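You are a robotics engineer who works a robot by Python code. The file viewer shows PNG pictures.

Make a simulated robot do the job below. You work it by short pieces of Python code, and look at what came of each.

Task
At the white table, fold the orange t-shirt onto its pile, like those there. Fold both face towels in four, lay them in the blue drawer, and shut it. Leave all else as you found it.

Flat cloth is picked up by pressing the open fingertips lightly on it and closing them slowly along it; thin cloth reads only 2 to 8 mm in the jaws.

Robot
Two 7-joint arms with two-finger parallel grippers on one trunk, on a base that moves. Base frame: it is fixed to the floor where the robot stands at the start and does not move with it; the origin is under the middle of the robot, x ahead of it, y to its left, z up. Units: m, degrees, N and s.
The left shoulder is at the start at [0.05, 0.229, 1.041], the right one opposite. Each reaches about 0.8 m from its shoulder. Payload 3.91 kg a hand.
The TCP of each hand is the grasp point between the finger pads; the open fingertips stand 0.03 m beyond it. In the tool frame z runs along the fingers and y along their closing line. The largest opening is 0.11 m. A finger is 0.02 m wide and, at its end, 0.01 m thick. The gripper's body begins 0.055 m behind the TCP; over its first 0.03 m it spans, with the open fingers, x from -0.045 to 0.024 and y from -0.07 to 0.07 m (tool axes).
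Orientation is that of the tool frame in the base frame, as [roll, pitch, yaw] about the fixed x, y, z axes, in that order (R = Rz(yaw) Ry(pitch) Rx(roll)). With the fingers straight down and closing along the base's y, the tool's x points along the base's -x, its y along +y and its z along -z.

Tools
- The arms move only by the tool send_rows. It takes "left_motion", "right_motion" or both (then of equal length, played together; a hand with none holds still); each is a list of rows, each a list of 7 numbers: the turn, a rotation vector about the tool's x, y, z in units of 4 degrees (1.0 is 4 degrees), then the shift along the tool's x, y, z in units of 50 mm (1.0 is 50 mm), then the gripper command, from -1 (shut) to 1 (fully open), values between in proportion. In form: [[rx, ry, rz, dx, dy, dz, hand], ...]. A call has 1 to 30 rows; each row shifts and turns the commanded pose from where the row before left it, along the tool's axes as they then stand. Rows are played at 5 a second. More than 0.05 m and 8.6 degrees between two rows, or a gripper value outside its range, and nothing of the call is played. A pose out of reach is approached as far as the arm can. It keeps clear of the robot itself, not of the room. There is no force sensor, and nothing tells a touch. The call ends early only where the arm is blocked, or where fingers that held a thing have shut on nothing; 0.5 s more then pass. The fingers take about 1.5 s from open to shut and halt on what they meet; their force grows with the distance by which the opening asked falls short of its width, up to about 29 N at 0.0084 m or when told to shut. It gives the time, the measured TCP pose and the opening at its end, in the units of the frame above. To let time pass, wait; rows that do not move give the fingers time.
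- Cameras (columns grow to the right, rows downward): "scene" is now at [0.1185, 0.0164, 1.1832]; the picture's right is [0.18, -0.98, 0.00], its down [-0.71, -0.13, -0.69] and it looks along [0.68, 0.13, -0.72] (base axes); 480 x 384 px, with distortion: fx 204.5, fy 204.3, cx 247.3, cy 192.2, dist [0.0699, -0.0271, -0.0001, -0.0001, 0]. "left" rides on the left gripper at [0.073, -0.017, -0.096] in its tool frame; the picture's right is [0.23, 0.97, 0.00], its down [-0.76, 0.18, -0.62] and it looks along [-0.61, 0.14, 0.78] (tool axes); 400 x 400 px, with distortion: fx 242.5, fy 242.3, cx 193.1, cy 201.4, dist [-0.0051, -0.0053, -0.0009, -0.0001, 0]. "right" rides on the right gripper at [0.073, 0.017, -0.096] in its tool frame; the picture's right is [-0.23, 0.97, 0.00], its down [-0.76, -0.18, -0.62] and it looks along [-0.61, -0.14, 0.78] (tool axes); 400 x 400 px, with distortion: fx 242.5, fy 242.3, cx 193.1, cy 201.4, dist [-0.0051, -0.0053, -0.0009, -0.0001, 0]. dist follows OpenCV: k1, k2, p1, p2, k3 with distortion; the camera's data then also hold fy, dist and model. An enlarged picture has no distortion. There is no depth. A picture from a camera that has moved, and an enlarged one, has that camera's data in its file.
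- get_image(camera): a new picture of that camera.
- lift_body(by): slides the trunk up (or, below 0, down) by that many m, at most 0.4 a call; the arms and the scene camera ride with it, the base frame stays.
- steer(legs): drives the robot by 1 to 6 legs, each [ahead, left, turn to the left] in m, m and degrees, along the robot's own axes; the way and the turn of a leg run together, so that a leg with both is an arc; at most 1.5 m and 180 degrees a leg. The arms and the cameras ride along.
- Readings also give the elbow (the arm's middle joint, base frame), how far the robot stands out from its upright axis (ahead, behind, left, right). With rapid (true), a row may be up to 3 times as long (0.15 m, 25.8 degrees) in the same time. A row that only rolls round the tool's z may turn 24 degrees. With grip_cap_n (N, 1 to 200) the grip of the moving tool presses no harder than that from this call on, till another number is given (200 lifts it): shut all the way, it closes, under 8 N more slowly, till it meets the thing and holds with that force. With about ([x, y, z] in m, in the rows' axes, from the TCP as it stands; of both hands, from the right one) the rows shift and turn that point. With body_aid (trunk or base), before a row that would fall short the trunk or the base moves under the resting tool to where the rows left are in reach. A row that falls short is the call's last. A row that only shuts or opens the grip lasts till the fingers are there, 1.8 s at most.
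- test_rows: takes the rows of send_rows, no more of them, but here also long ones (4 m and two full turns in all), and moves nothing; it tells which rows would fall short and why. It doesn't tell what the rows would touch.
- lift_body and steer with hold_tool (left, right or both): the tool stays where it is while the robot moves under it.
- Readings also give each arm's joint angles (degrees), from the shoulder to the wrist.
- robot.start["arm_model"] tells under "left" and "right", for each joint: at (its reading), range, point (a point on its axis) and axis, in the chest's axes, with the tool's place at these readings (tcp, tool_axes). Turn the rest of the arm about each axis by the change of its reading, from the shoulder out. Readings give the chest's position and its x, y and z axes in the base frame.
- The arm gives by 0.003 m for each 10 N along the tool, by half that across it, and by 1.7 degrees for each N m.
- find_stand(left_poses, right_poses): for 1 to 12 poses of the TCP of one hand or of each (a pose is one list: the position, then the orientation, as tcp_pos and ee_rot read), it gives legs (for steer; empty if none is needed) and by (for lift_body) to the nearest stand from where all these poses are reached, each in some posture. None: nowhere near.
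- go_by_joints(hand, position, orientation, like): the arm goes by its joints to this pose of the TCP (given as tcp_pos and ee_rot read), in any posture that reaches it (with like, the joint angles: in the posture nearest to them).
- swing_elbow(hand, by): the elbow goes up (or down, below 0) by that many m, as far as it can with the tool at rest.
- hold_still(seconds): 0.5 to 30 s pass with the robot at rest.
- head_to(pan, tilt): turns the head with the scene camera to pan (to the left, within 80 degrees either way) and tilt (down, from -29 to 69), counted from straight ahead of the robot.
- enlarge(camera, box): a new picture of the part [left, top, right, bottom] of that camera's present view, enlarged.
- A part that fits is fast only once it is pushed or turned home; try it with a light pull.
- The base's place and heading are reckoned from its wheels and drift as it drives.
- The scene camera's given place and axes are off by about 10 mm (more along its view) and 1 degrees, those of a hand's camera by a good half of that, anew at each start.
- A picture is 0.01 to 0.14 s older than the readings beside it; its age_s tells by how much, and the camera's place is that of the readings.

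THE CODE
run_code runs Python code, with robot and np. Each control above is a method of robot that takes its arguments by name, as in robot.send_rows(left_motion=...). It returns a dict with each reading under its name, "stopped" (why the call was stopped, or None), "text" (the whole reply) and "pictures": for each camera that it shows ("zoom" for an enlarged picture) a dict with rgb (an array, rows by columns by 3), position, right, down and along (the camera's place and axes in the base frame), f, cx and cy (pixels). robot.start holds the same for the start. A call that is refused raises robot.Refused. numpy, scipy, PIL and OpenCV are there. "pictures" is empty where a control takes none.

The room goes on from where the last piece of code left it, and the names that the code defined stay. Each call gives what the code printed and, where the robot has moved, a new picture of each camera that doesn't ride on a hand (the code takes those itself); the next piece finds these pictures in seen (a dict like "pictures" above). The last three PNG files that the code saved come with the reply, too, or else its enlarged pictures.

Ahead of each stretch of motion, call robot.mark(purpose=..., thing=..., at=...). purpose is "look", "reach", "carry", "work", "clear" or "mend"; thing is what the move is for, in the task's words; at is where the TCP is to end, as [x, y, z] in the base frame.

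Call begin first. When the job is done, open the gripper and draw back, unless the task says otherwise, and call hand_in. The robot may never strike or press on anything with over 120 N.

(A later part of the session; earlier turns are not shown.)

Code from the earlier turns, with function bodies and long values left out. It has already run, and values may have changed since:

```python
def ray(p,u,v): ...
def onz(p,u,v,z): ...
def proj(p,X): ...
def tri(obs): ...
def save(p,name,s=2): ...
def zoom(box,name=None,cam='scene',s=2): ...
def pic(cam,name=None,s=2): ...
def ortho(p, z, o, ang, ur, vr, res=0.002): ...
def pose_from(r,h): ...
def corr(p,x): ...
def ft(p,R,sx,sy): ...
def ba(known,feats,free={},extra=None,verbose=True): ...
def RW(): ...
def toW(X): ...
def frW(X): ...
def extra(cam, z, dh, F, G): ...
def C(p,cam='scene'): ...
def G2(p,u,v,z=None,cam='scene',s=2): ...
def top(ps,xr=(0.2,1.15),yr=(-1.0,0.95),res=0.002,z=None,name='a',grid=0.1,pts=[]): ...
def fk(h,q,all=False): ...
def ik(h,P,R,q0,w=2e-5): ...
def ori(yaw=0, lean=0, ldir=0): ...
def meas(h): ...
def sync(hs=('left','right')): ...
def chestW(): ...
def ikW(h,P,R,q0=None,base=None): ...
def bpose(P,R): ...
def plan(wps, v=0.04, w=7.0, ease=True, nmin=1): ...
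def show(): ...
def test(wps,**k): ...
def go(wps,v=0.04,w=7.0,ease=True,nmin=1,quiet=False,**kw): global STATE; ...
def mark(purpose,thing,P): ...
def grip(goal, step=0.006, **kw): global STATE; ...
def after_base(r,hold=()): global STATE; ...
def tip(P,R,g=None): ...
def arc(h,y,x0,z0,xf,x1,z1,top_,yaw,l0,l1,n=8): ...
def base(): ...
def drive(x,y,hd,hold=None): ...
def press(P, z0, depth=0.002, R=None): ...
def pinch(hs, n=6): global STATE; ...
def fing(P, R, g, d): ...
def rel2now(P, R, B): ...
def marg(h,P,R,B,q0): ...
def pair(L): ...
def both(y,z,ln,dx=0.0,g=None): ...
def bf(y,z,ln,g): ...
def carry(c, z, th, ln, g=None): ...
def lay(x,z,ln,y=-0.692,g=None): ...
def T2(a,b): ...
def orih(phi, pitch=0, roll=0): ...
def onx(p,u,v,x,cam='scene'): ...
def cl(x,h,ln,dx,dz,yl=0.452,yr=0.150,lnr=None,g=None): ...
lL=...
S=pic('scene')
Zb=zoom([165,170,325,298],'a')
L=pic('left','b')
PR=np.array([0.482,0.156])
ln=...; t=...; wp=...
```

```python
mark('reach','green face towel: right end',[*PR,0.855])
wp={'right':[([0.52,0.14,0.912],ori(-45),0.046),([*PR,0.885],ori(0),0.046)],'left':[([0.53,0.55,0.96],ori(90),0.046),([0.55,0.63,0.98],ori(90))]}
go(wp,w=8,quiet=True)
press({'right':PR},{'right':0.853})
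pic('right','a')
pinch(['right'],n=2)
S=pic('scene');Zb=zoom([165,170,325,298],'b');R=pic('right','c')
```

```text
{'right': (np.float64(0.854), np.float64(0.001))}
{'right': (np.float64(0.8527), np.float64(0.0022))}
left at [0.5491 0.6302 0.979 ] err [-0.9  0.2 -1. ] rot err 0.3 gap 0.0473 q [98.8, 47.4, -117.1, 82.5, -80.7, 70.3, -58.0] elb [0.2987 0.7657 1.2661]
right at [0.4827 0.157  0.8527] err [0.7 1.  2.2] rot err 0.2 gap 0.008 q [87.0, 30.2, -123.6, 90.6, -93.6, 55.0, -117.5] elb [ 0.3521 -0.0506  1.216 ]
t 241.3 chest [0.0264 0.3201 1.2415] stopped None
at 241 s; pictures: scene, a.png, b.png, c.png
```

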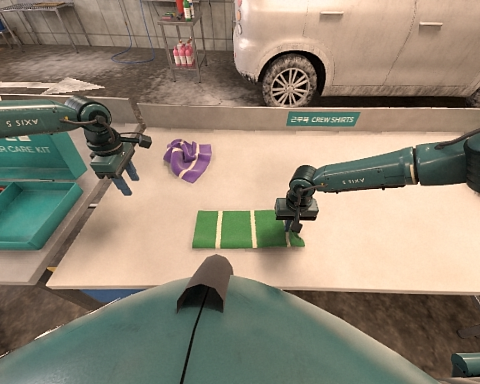

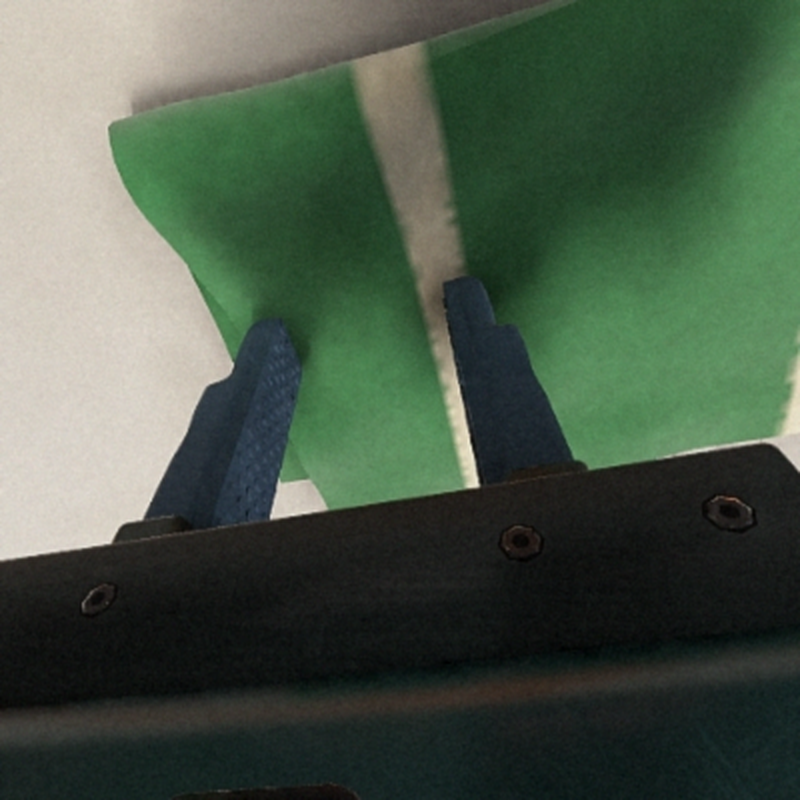

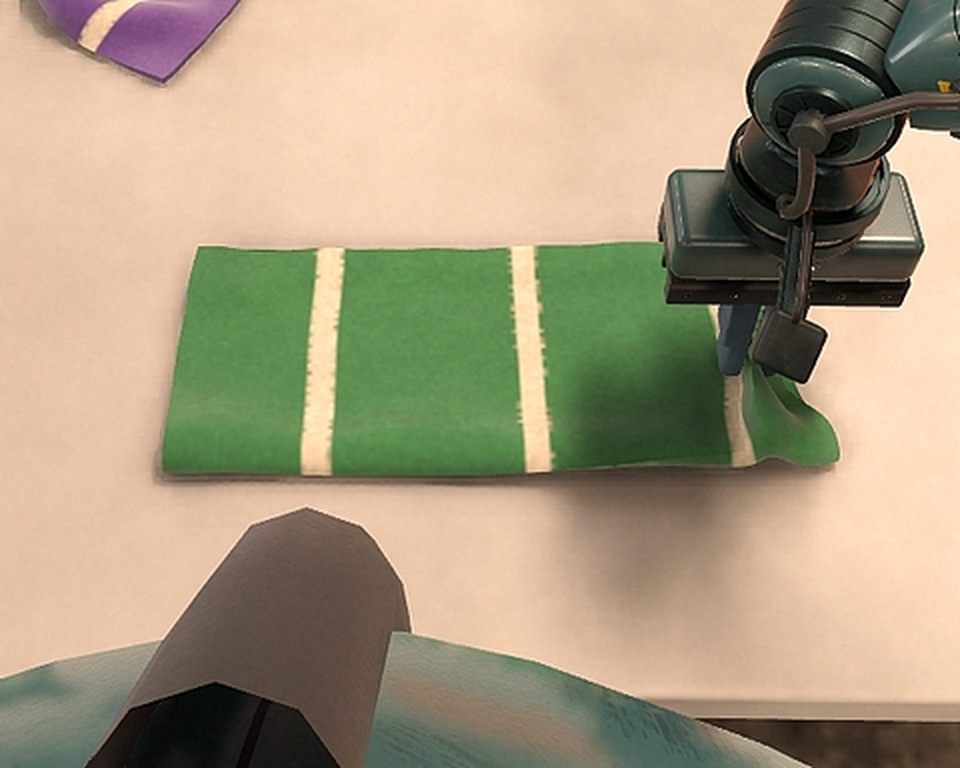

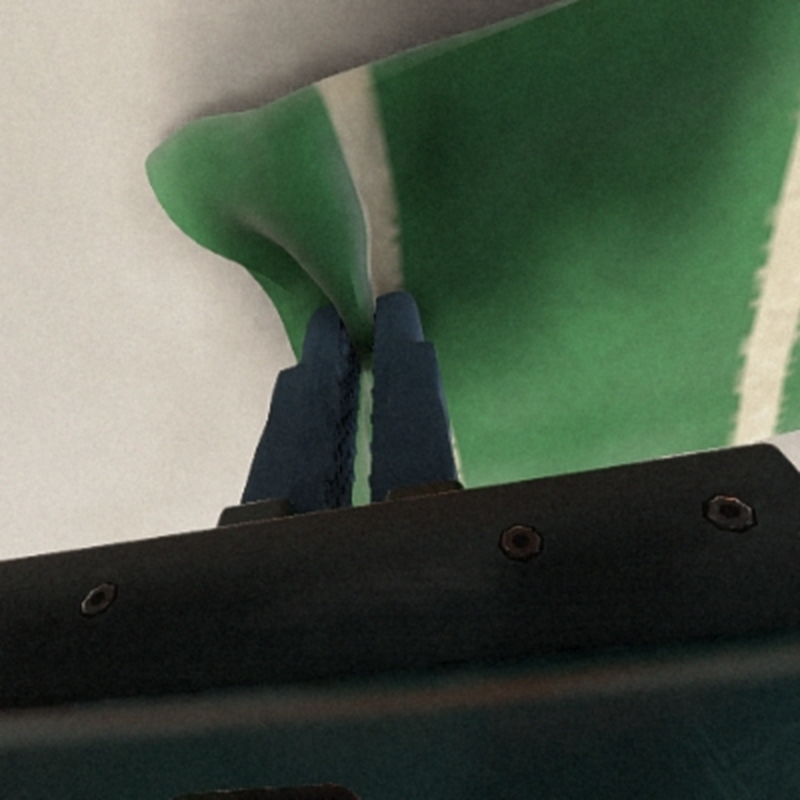

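```python
mark('work','green face towel: second fold',[0.482,0.395,0.88])
go({'right':[tip([0.482,0.163,0.85],ori(0,3,-90)),tip([0.482,0.195,0.90],ori(0,9,-90))]},v=0.018)
S=pic('scene');Zb=zoom([200,180,330,284],'b');R=pic('right','c')
```

```text
left at [0.5493 0.6301 0.9788] err [-0.7  0.1 -1.2] rot err 0.3 gap 0.0473 q [98.8, 47.4, -117.1, 82.6, -80.7, 70.4, -58.0] elb [0.2987 0.7657 1.2661]
right at [0.4825 0.2005 0.9305] err [0.5 0.8 0.9] rot err 0.2 gap 0.0077 q [96.6, 21.7, -121.7, 93.8, -88.5, 68.8, -109.6] elb [ 0.3703 -0.0085  1.264 ]
t 243.1 chest [0.0268 0.3201 1.241 ] stopped None
at 243 s; pictures: scene, b.png, c.png
```

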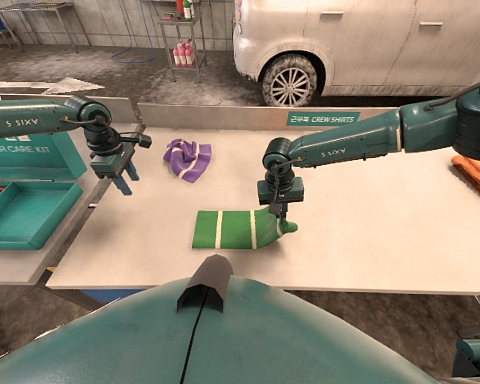

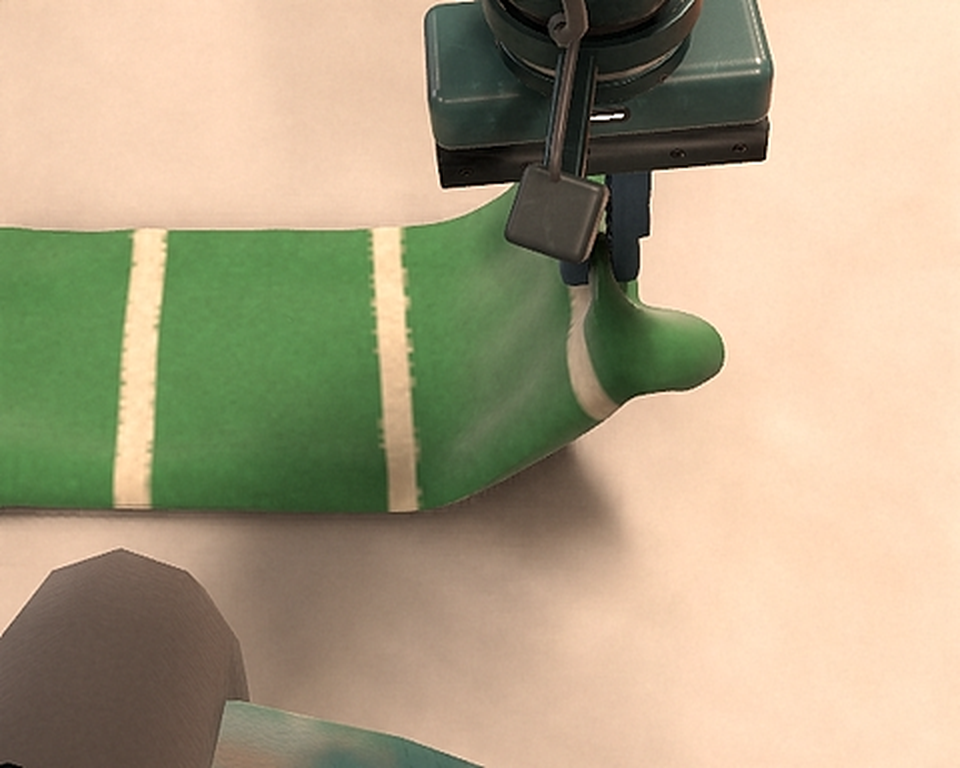

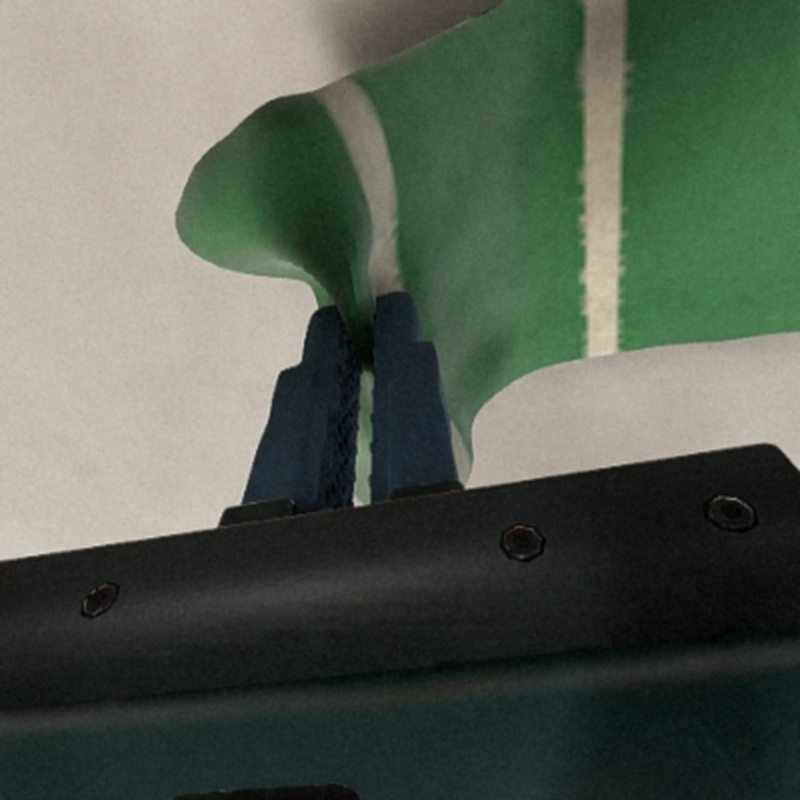

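```python
Zb0=zoom([165,170,325,298]);wp={'right':[tip([0.482,0.27,0.925],ori(0,16,-90)),tip([0.482,0.345,0.895],ori(0,23,-90)),tip([0.482,0.385,0.857],ori(0,26,-90))]}
t=test(wp,v=0.018)
if 'every row' in t: go(wp,v=0.018)
S=pic('scene');Zb=zoom([165,185,285,281],'b');R=pic('right','c')
```

```text
14 rows: right hand would fall short: row 14 (row 14: the arm would meet the robot's body; short by 0.003 m and 0.0 degrees; the last pose is in reach with the trunk moved by -0.15 m; with body_aid the robot looks for a place from which the rows are in reach)
at 243 s; pictures: scene, b.png, c.png
```

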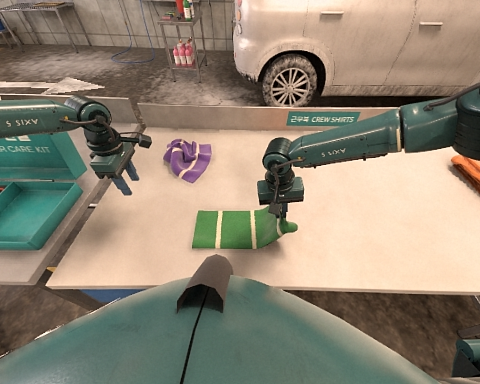

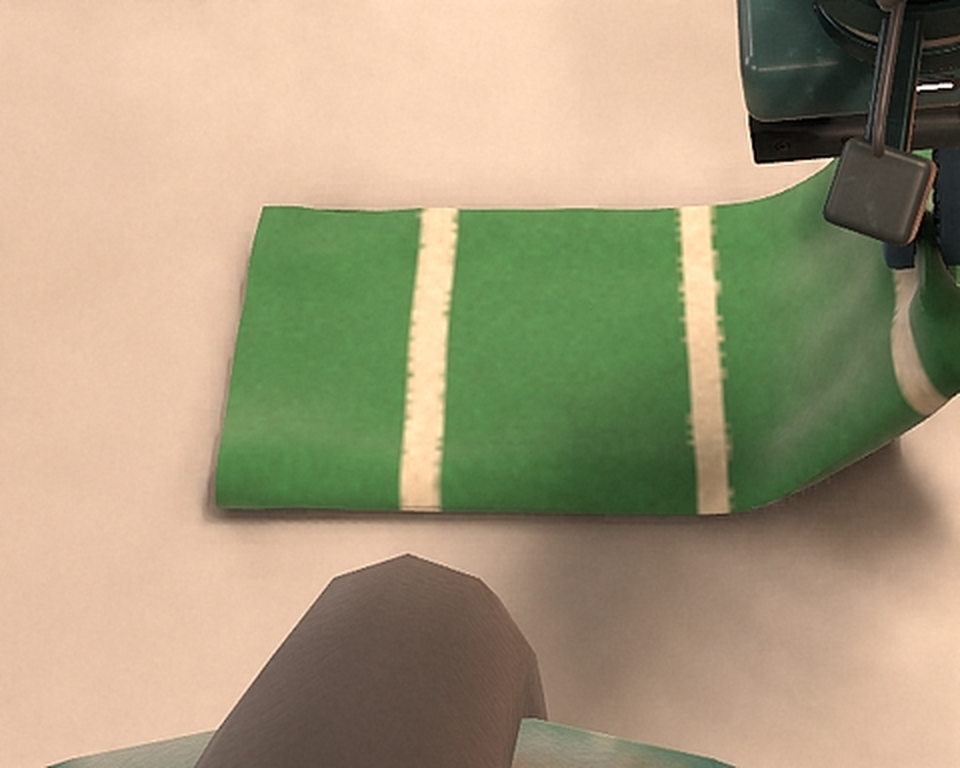

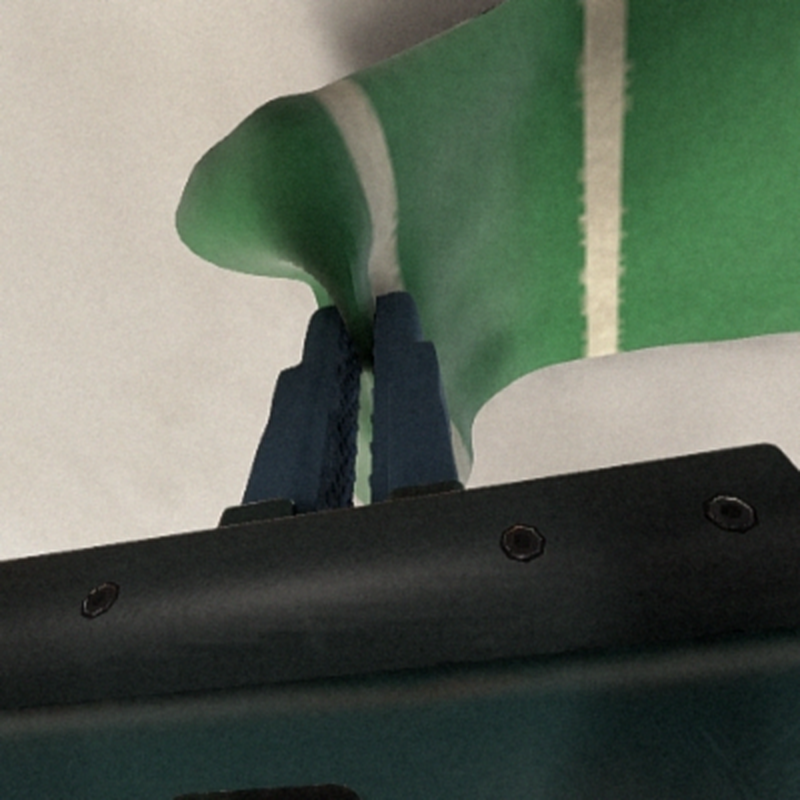

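```python
print(G2(Zb,263,207,0.826),G2(Zb,216,503,0.826),G2(Zb,697,208,0.826),G2(Zb,713,512,0.828))
drive(0.125,0.37,0.0,hold='right')
for ln in (40,36,32,28,24):
    wp={'right':[tip([0.482,0.27,0.925],ori(0,ln*0.55,-90)),tip([0.482,0.345,0.897],ori(0,ln*0.88,-90)),tip([0.482,0.385,0.858],ori(0,ln,-90))]}
    t=test(wp,v=0.018)
    if 'every row' in t: go(wp,v=0.018);break
print(ln)
S=pic('scene','a');R=pic('right','c')
```

```text
[0.5507 0.4602 0.826 ] [0.4149 0.4568 0.826 ] [0.5522 0.2754 0.826 ] [0.4115 0.2724 0.828 ]
left at [0.6416 0.6753 0.9789] err [0. 0. 0.] rot err 0.0 gap 0.0473 q [98.9, 47.5, -117.1, 82.6, -80.7, 70.5, -58.0] elb [0.3902 0.8108 1.266 ]
right at [0.4804 0.1999 0.9299] err [0. 0. 0.] rot err 0.0 gap 0.0077 q [101.1, 33.2, -127.9, 118.4, -98.2, 66.4, -95.6] elb [ 0.4343 -0.021   1.28  ]
t 249.0 chest [0.119  0.3654 1.2403] stopped stopped in leg 1: the robot was blocked; the commanded pose is now the measured one
[0.3514, -0.0041, -24.5] [-0.46, 0.043]
base (np.float64(0.12392561783492875), np.float64(0.363961771679707), np.float64(0.0))
15 rows: every row is in reach
left at [0.6416 0.6753 0.9791] err [0.  0.  0.2] rot err 0.1 gap 0.0473 q [99.0, 47.5, -117.1, 82.6, -80.6, 70.6, -58.0] elb [0.3901 0.8107 1.2649]
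right at [0.4817 0.4043 0.8815] err [-0.3 -0.   0.5] rot err 0.0 gap 0.0077 q [79.1, -21.9, -122.7, 62.2, -88.4, 100.0, -93.6] elb [0.4431 0.2677 1.1753]
t 252.3 chest [0.1191 0.3655 1.2392] stopped None
40
at 252 s; pictures: scene, a.png, c.png
```

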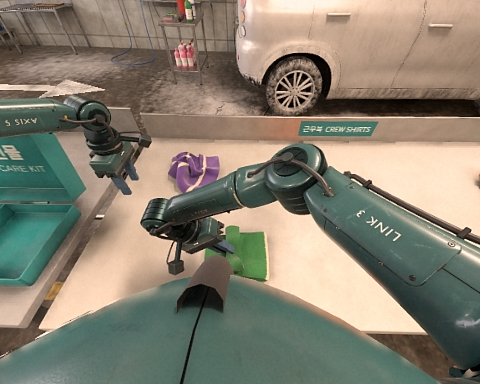

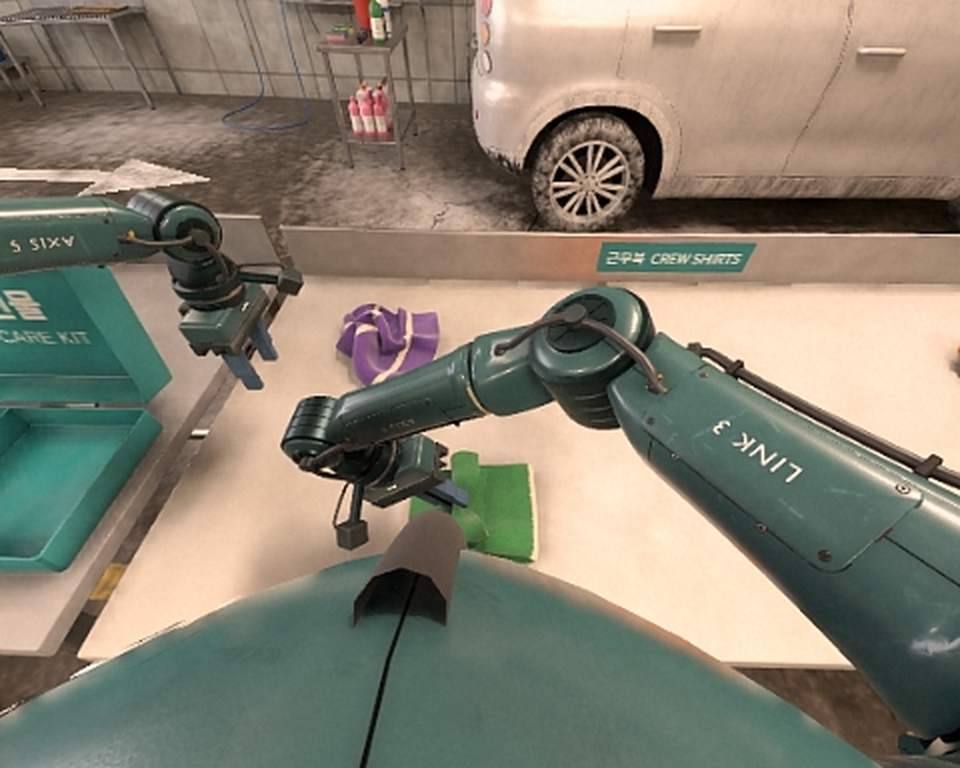

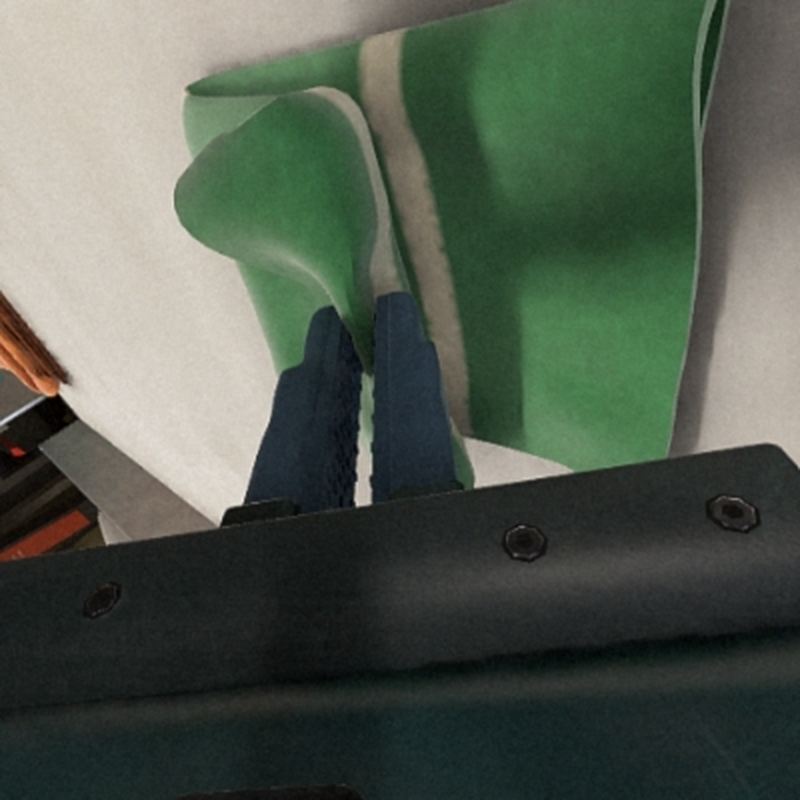

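```python
mark('clear','green face towel, folded in four',[0.482,0.40,0.91])
wp={'right':[tip([0.482,0.387,0.863],ori(0,37,-90),0.045),tip([0.482,0.395,0.875],ori(0,15,-90),0.08),tip([0.482,0.39,0.89],ori(0,0,-90),0.09)]}
t=test(wp,v=0.012)
if 'every row' in t: go(wp,v=0.012)
S=pic('scene');Zb=zoom([180,205,290,293],'b');R=pic('right','c')
```

```text
10 rows: every row is in reach
left at [0.6417 0.6754 0.9789] err [0.  0.1 0. ] rot err 0.0 gap 0.0473 q [99.0, 47.5, -117.1, 82.6, -80.6, 70.6, -58.0] elb [0.3901 0.8107 1.2649]
right at [0.4822 0.3902 0.9204] err [0.2 0.2 0.4] rot err 0.1 gap 0.0886 q [86.4, 8.7, -110.0, 99.9, -97.4, 70.6, -86.9] elb [0.4777 0.1078 1.213 ]
t 254.9 chest [0.1191 0.3655 1.2392] stopped None
at 255 s; pictures: scene, b.png, c.png
```

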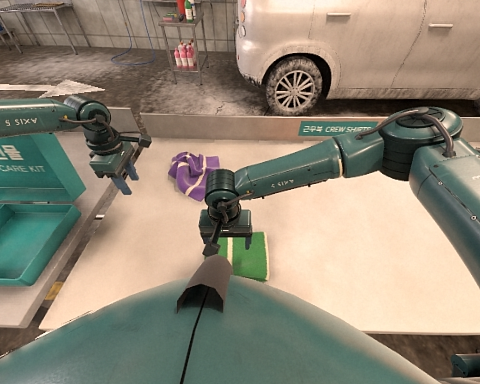

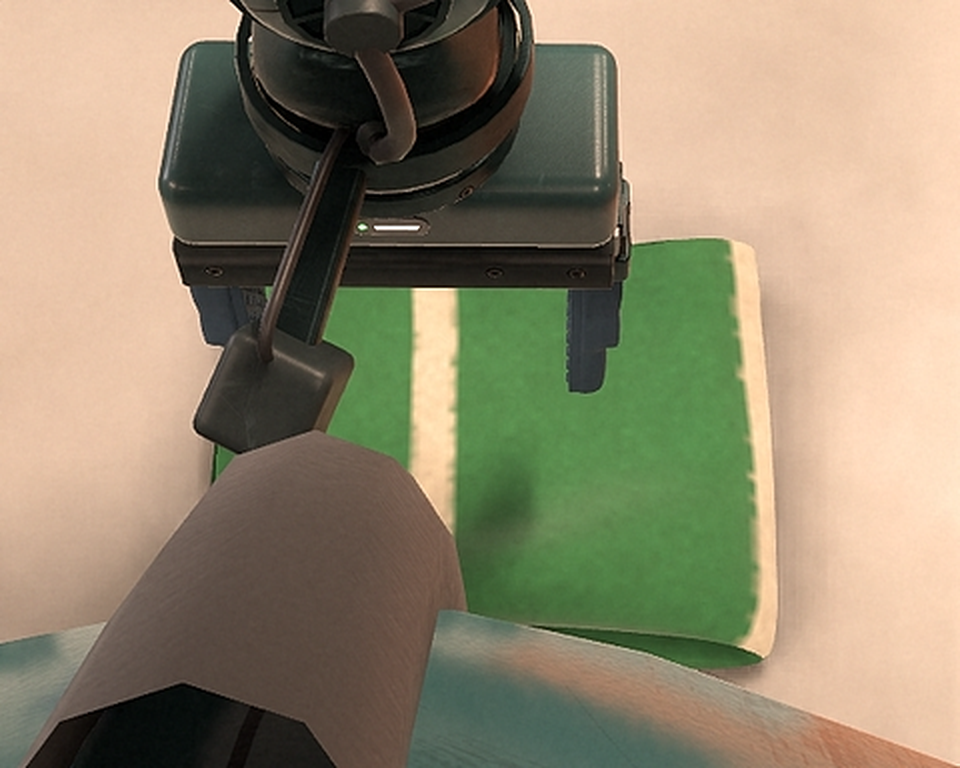

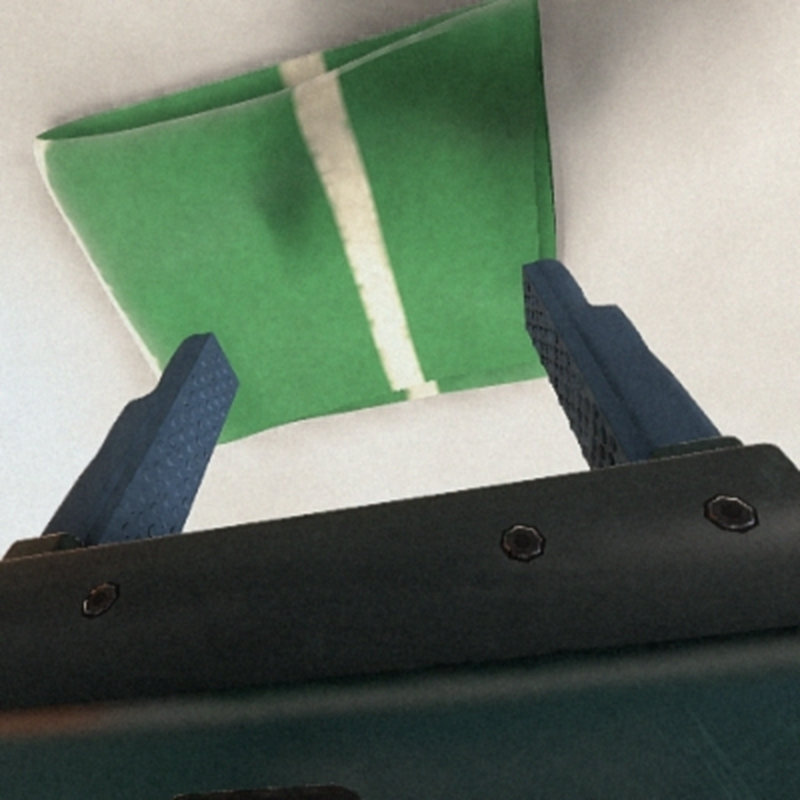

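```python
P1=np.array([0.688,0.504]);uE=np.array([np.cos(np.radians(-29)),np.sin(np.radians(-29))]);uN=np.array([-uE[1],uE[0]])
PL=P1+uN*0.029+uE*0.014
mark('reach','purple face towel: near corner',[*PL,0.85])
wp={'left':[([0.68,0.58,0.95],ori(125),0.04),([*PL,0.895],ori(151),0.038)],'right':[([0.49,0.28,0.96],ori(-20),0.06),([0.52,0.10,0.97],ori(-45),0.04)]}
t=test(wp,w=8)
if 'every row' in t: go(wp,w=8)
S=pic('scene');Zb=zoom([150,140,290,290],'a');L=pic('left','b');_=top([(L,'left')],res=0.0004,name='c',xr=(0.62,0.82),yr=(0.42,0.62),z=0.82,grid=0.02,pts=[PL+0.019*uN,PL-0.019*uN])
```

```text
11 rows: every row is in reach
left at [0.7138 0.5228 0.8947] err [-0.5  0.2 -0.3] rot err 0.1 gap 0.0371 q [84.7, 14.6, -116.6, 49.4, -75.1, 65.6, 3.8] elb [0.472  0.6558 1.2042]
right at [0.5202 0.0993 0.9704] err [ 0.2 -0.7  0.4] rot err 0.2 gap 0.0388 q [96.9, 59.9, -113.9, 115.0, -94.6, 72.3, -80.2] elb [ 0.3399 -0.1235  1.253 ]
t 258.0 chest [0.119  0.3653 1.2407] stopped None
at 258 s; pictures: scene, a.png, b.png, c.png
```

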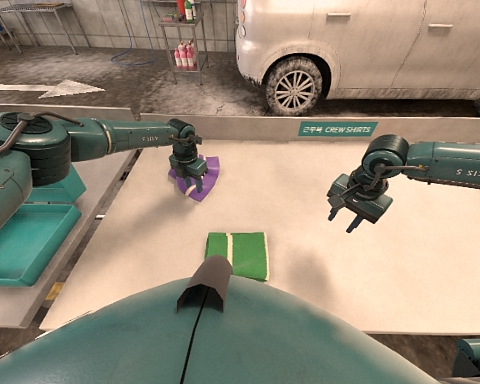

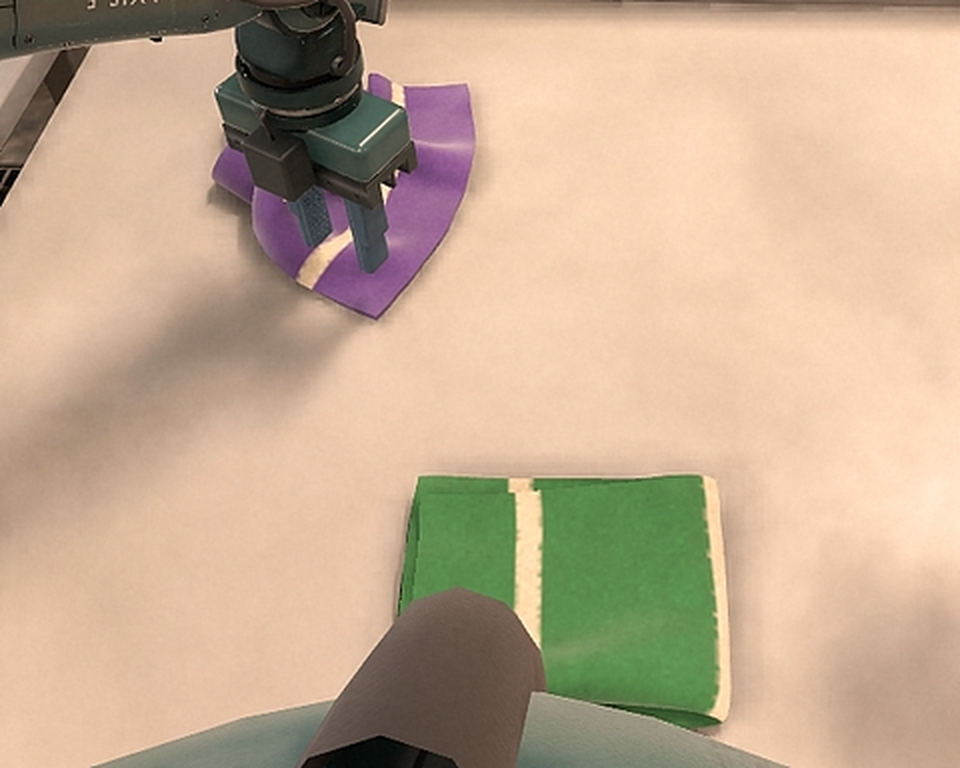

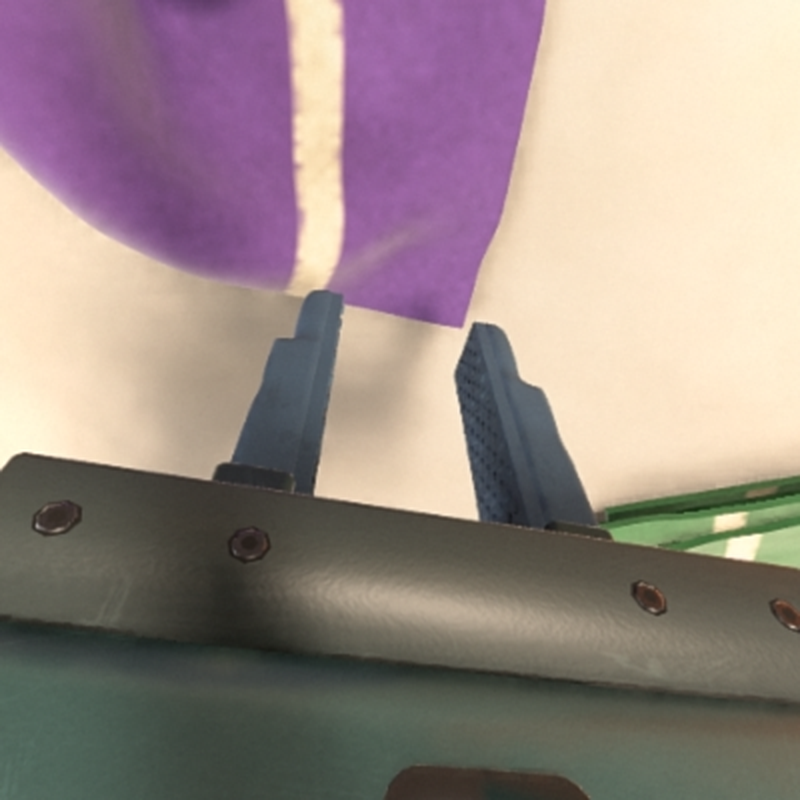

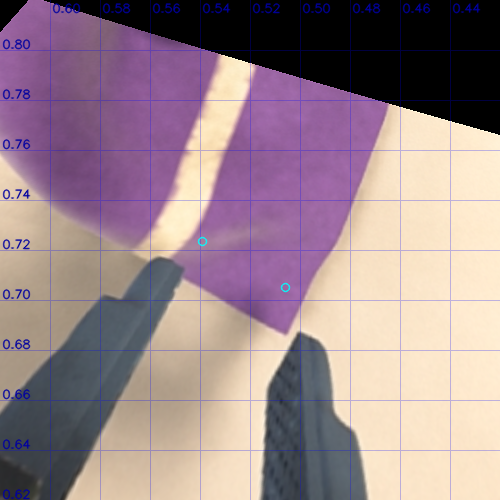

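```python
PL=PL+uN*0.001-uE*0.001
go({'left':[([*PL,0.875],None,0.042)]},v=0.025,quiet=True)
press({'left':PL},{'left':0.850})
pinch(['left'],n=2)
L=pic('left','b')
```

```text
{'left': (np.float64(0.8525), np.float64(0.0025))}
left at [0.7144 0.5233 0.8526] err [ 0.5 -0.7  2.6] rot err 0.3 gap 0.0063 q [78.9, 11.3, -116.3, 41.4, -75.5, 63.2, 0.5] elb [0.469  0.6378 1.1731]
right at [0.5198 0.0996 0.9706] err [-0.2 -0.4  0.6] rot err 0.2 gap 0.0388 q [96.9, 59.8, -113.9, 115.0, -94.6, 72.3, -80.1] elb [ 0.3395 -0.1223  1.253 ]
t 266.9 chest [0.1188 0.3653 1.2406] stopped None
at 267 s; pictures: scene, b.png
```

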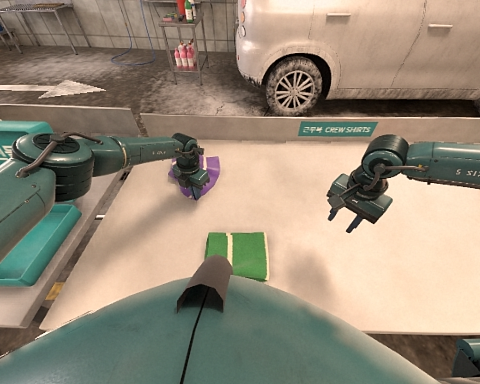

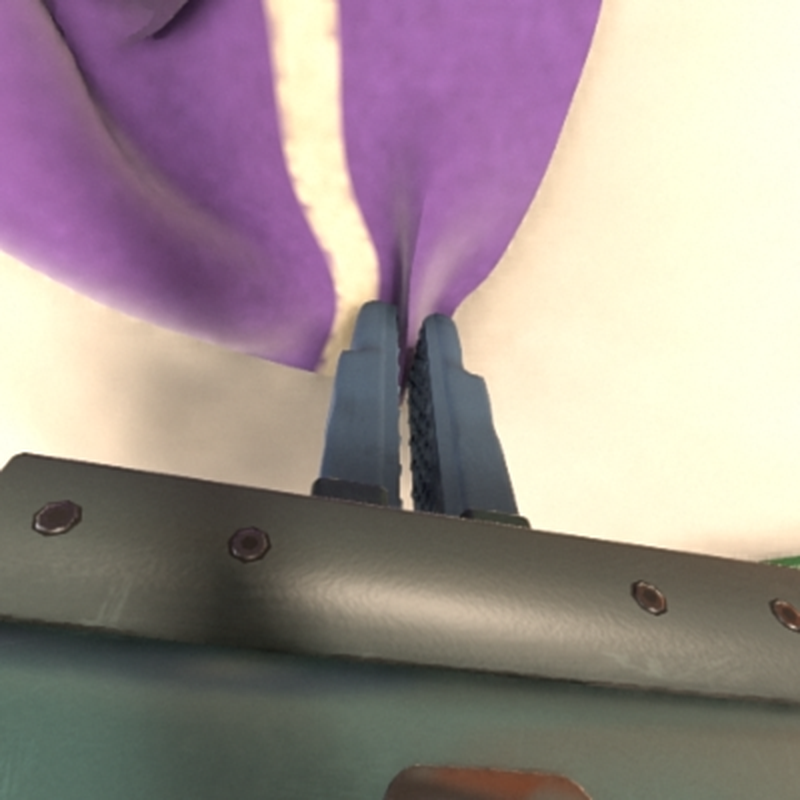

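```python
mark('carry','purple face towel to a free place',[0.42,0.02,0.87])
go({'left':[([PL[0],PL[1]-0.01,0.866],)]},v=0.012,ease=False,quiet=True)
drive(0.10,-0.08,0.0)
S=pic('scene','a');Zb=zoom([90,130,260,266],'b')
```

```text
left at [0.6909 0.0754 0.8656] err [0. 0. 0.] rot err 0.0 gap 0.0046 q [80.7, 11.4, -116.3, 44.0, -75.7, 64.1, 2.7] elb [0.4489 0.2001 1.1821]
right at [ 0.4959 -0.338   0.9707] err [0. 0. 0.] rot err 0.0 gap 0.0388 q [96.9, 59.9, -113.9, 115.0, -94.6, 72.3, -80.1] elb [ 0.315 -0.56   1.253]
t 272.3 chest [ 0.0957 -0.0706  1.2406] stopped None
[0.1441, -0.3891, -24.2] [-0.461, 0.042]
base (np.float64(0.0949475448048734), np.float64(-0.07233922681040048), np.float64(0.3000000000000007))
at 272 s; pictures: scene, a.png, b.png
```

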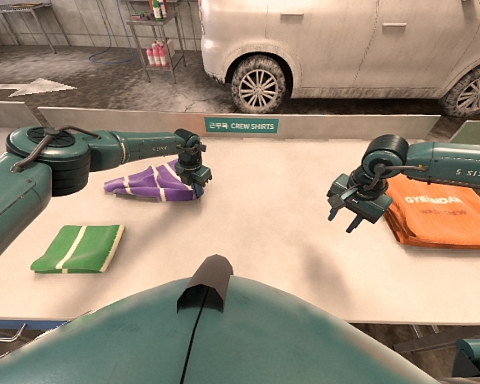

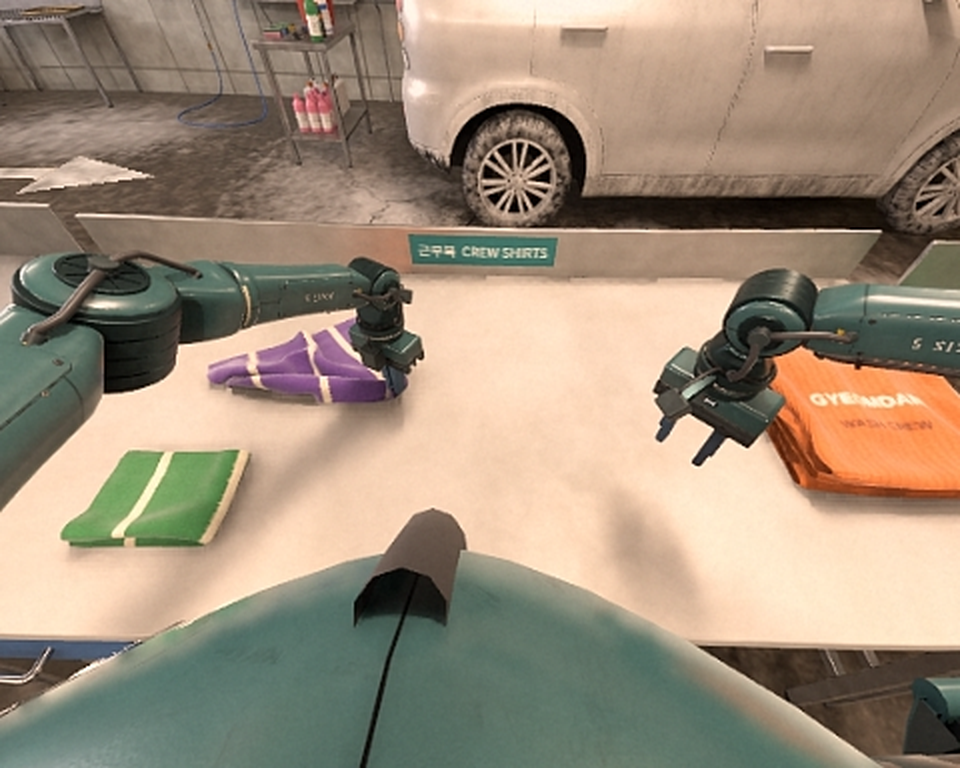

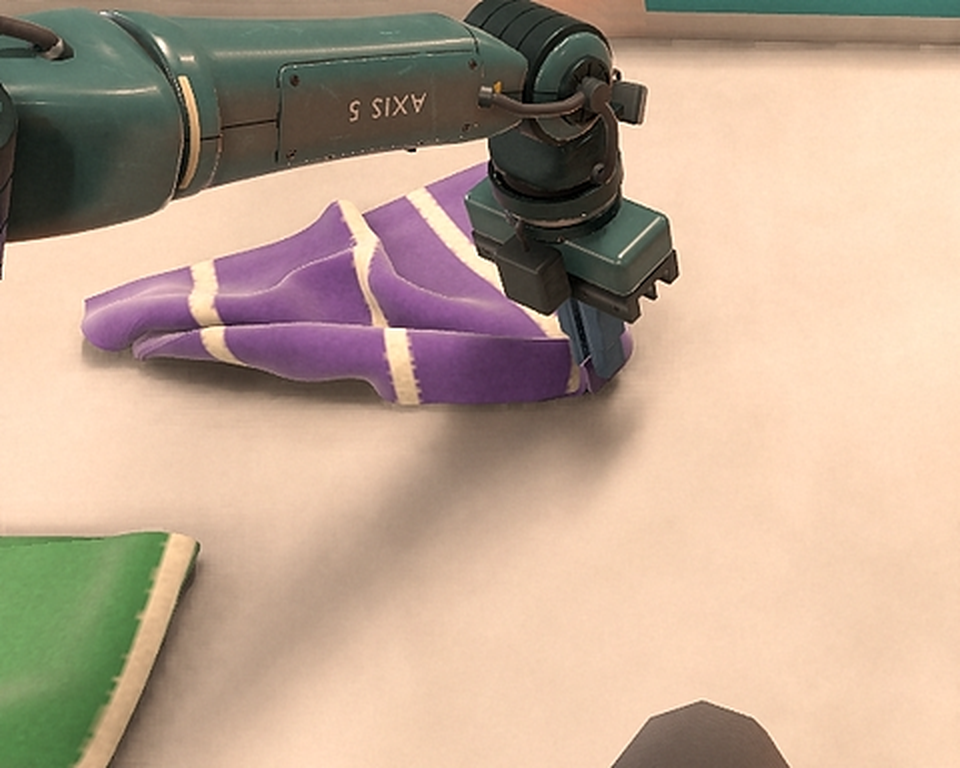

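```python
wp={'left':[([0.55,0.0,0.864],ori(151)),([0.43,-0.045,0.864],ori(148)),([0.365,-0.05,0.864],ori(145))]}
t=test(wp,v=0.025)
if 'every row' in t: go(wp,v=0.025)
S=pic('scene','a');Zb=zoom([150,150,320,286],'b');L=pic('left','c')
```

```text
16 rows: every row is in reach
left at [ 0.3643 -0.05    0.8642] err [-0.7 -0.   0.2] rot err 0.3 gap 0.0046 q [88.8, 7.7, -128.0, 116.7, -110.6, 56.9, 80.9] elb [0.4558 0.1823 1.223 ]
right at [ 0.4959 -0.3384  0.9707] err [-0.  -0.4  0. ] rot err 0.0 gap 0.0388 q [96.8, 59.8, -114.0, 115.0, -94.7, 72.2, -80.1] elb [ 0.3148 -0.56    1.2539]
t 275.9 chest [ 0.0958 -0.0715  1.2415] stopped None
at 276 s; pictures: scene, a.png, b.png, c.png
```

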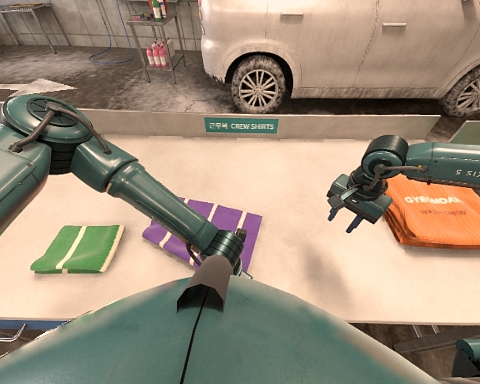

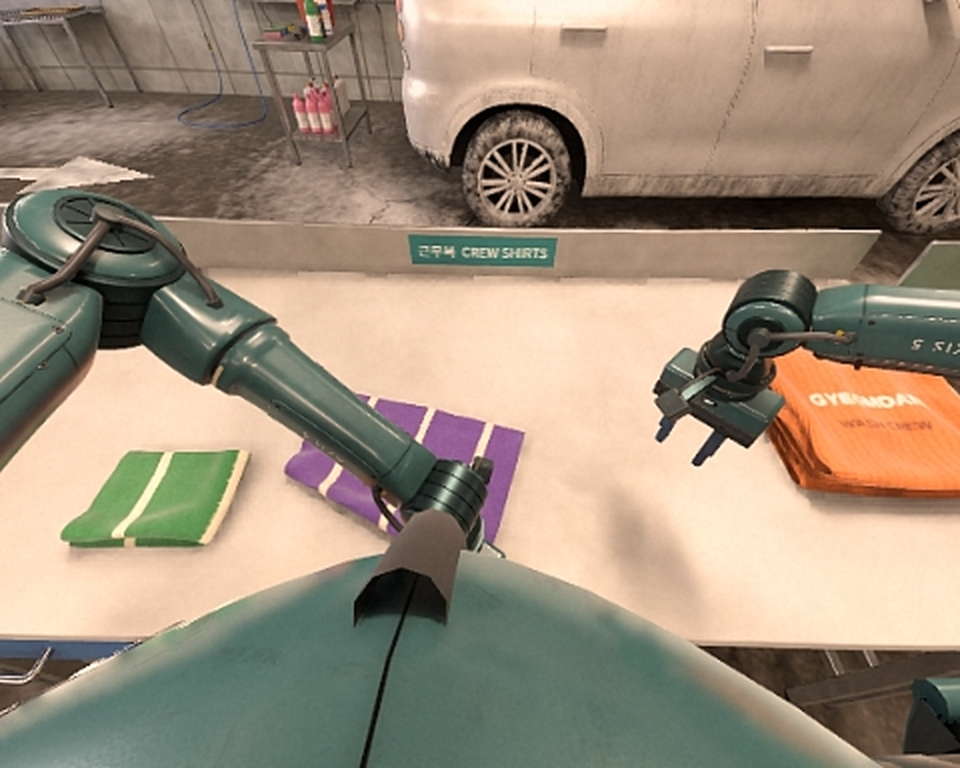

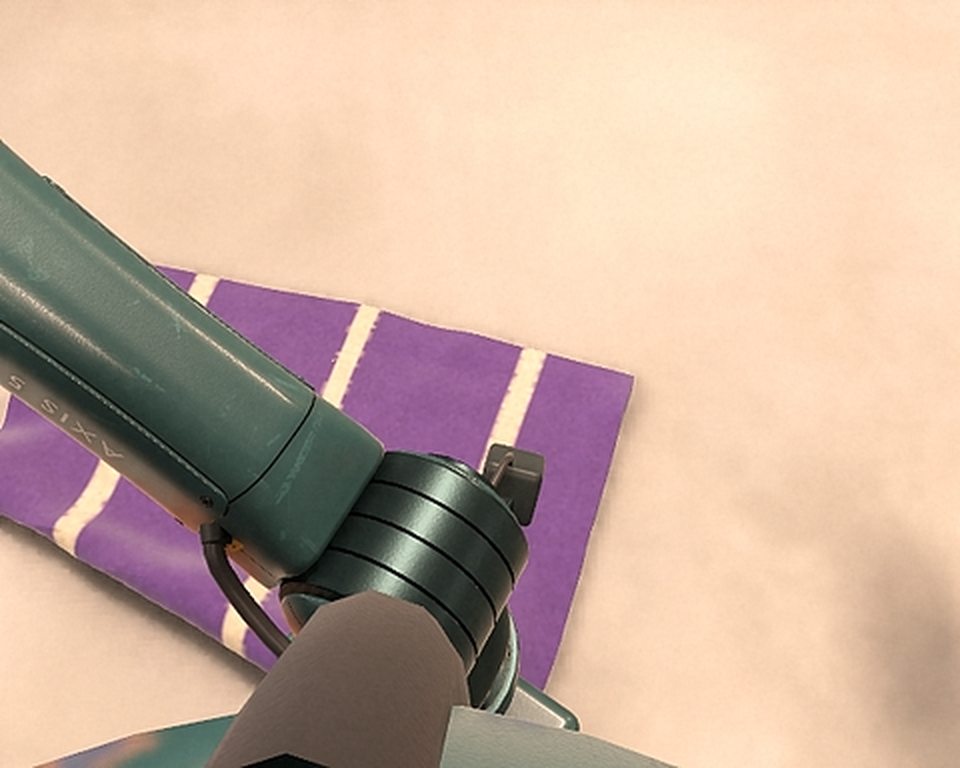

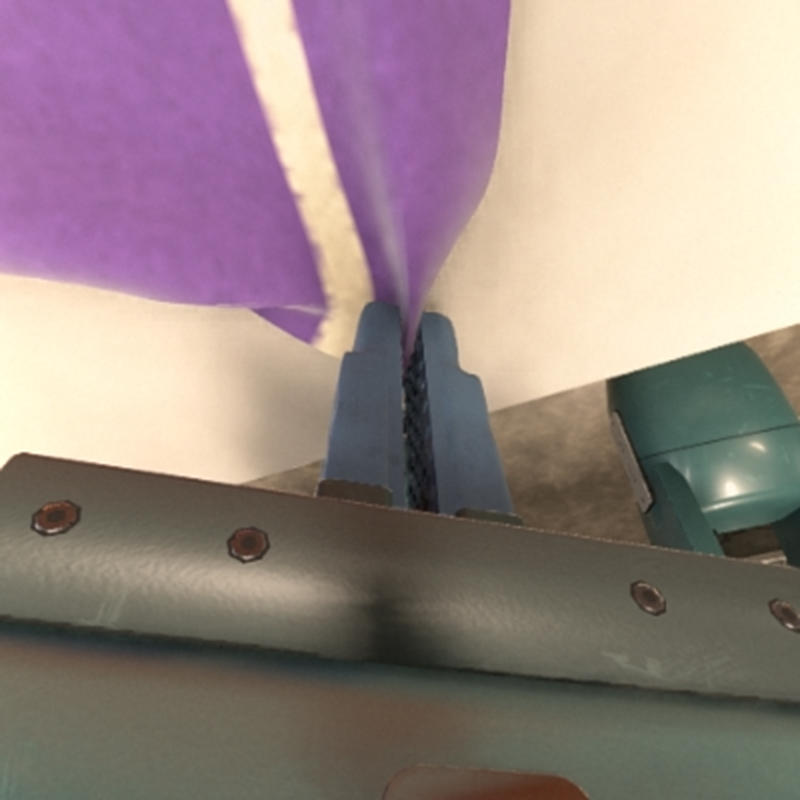

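```python
Zc=zoom([125,180,275,300],'a')
_=top([S,Zc],res=0.0008,name='c',xr=(0.28,0.8),yr=(-0.25,0.5),z=0.82,grid=0.05)
P2=G2(Zb,634,377,0.82);print(P2,G2(Zb,552,688,0.82),G2(Zb,545,353,0.82),G2(Zb,371,307,0.82),G2(Zb,208,276,0.82))
```

```text
[ 0.6023 -0.1523  0.82  ] [ 0.4164 -0.1011  0.82  ] [ 0.6197 -0.099   0.82  ] [0.6543 0.0099 0.82  ] [0.6785 0.116  0.82  ]
at 276 s; pictures: a.png, c.png
```

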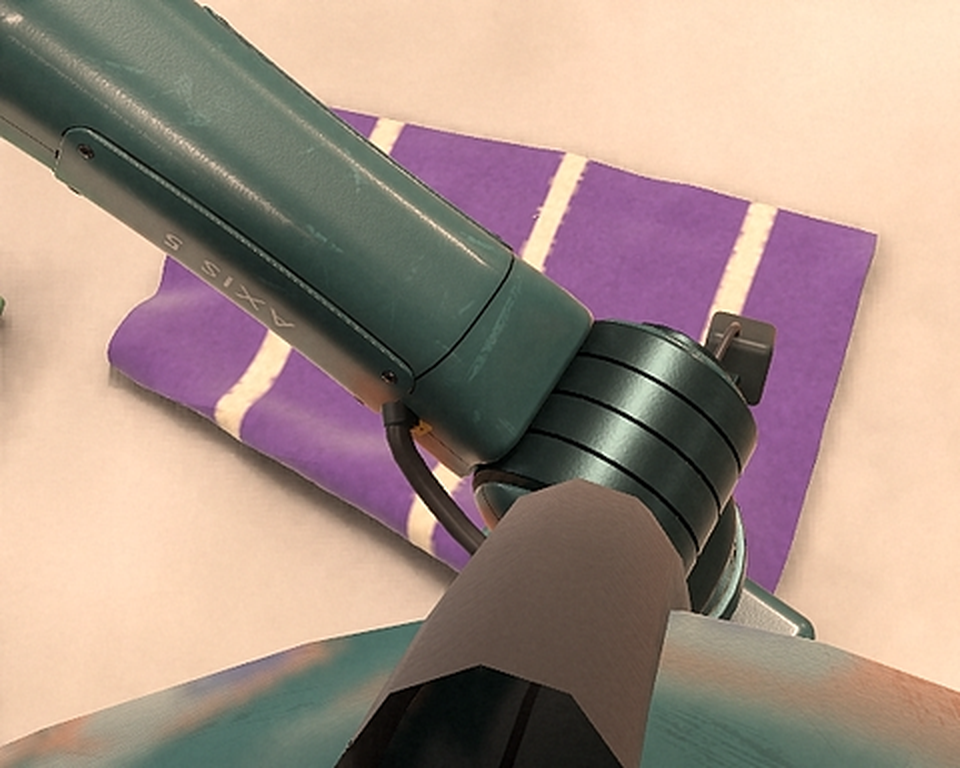

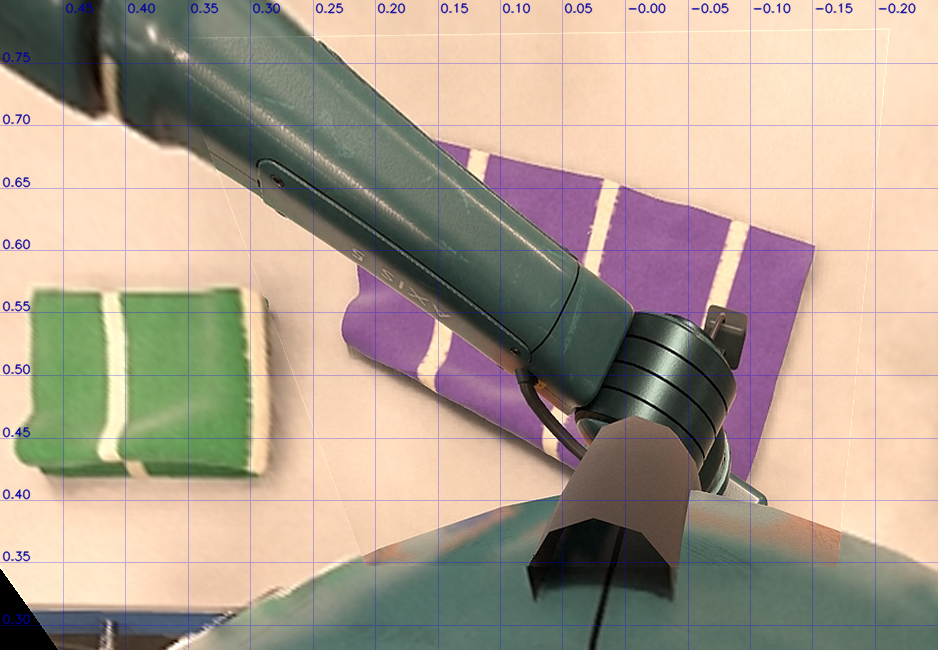

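```python
e_=np.array([np.cos(np.radians(-16)),np.sin(np.radians(-16))]);n_=np.array([-e_[1],e_[0]])
PR=P2[:2]+0.030*n_-0.014*e_
mark('reach','purple face towel: second corner',[*PR,0.85])
wp={'right':[([0.585,-0.19,0.93],ori(-24),0.042),([*PR,0.885],ori(-16),0.042)]}
t=test(wp)
if 'every row' in t: go(wp,v=0.035)
R=pic('right','b');_=top([(R,'right')],res=0.0004,name='c',xr=(0.5,0.7),yr=(-0.22,-0.02),z=0.82,grid=0.02,pts=[PR+0.021*n_,PR-0.021*n_])
```

```text
9 rows: every row is in reach
left at [ 0.3648 -0.05    0.8641] err [-0.2 -0.   0.1] rot err 0.3 gap 0.0046 q [88.7, 7.7, -128.0, 116.5, -110.6, 56.9, 80.8] elb [0.4558 0.1823 1.223 ]
right at [ 0.5967 -0.1193  0.885 ] err [-0.5  0.3  0. ] rot err 0.1 gap 0.042 q [81.9, 12.8, -109.9, 72.8, -91.6, 67.1, -102.5] elb [ 0.4477 -0.3524  1.1921]
t 278.1 chest [ 0.0959 -0.0713  1.2424] stopped None
at 278 s; pictures: scene, b.png, c.png
```

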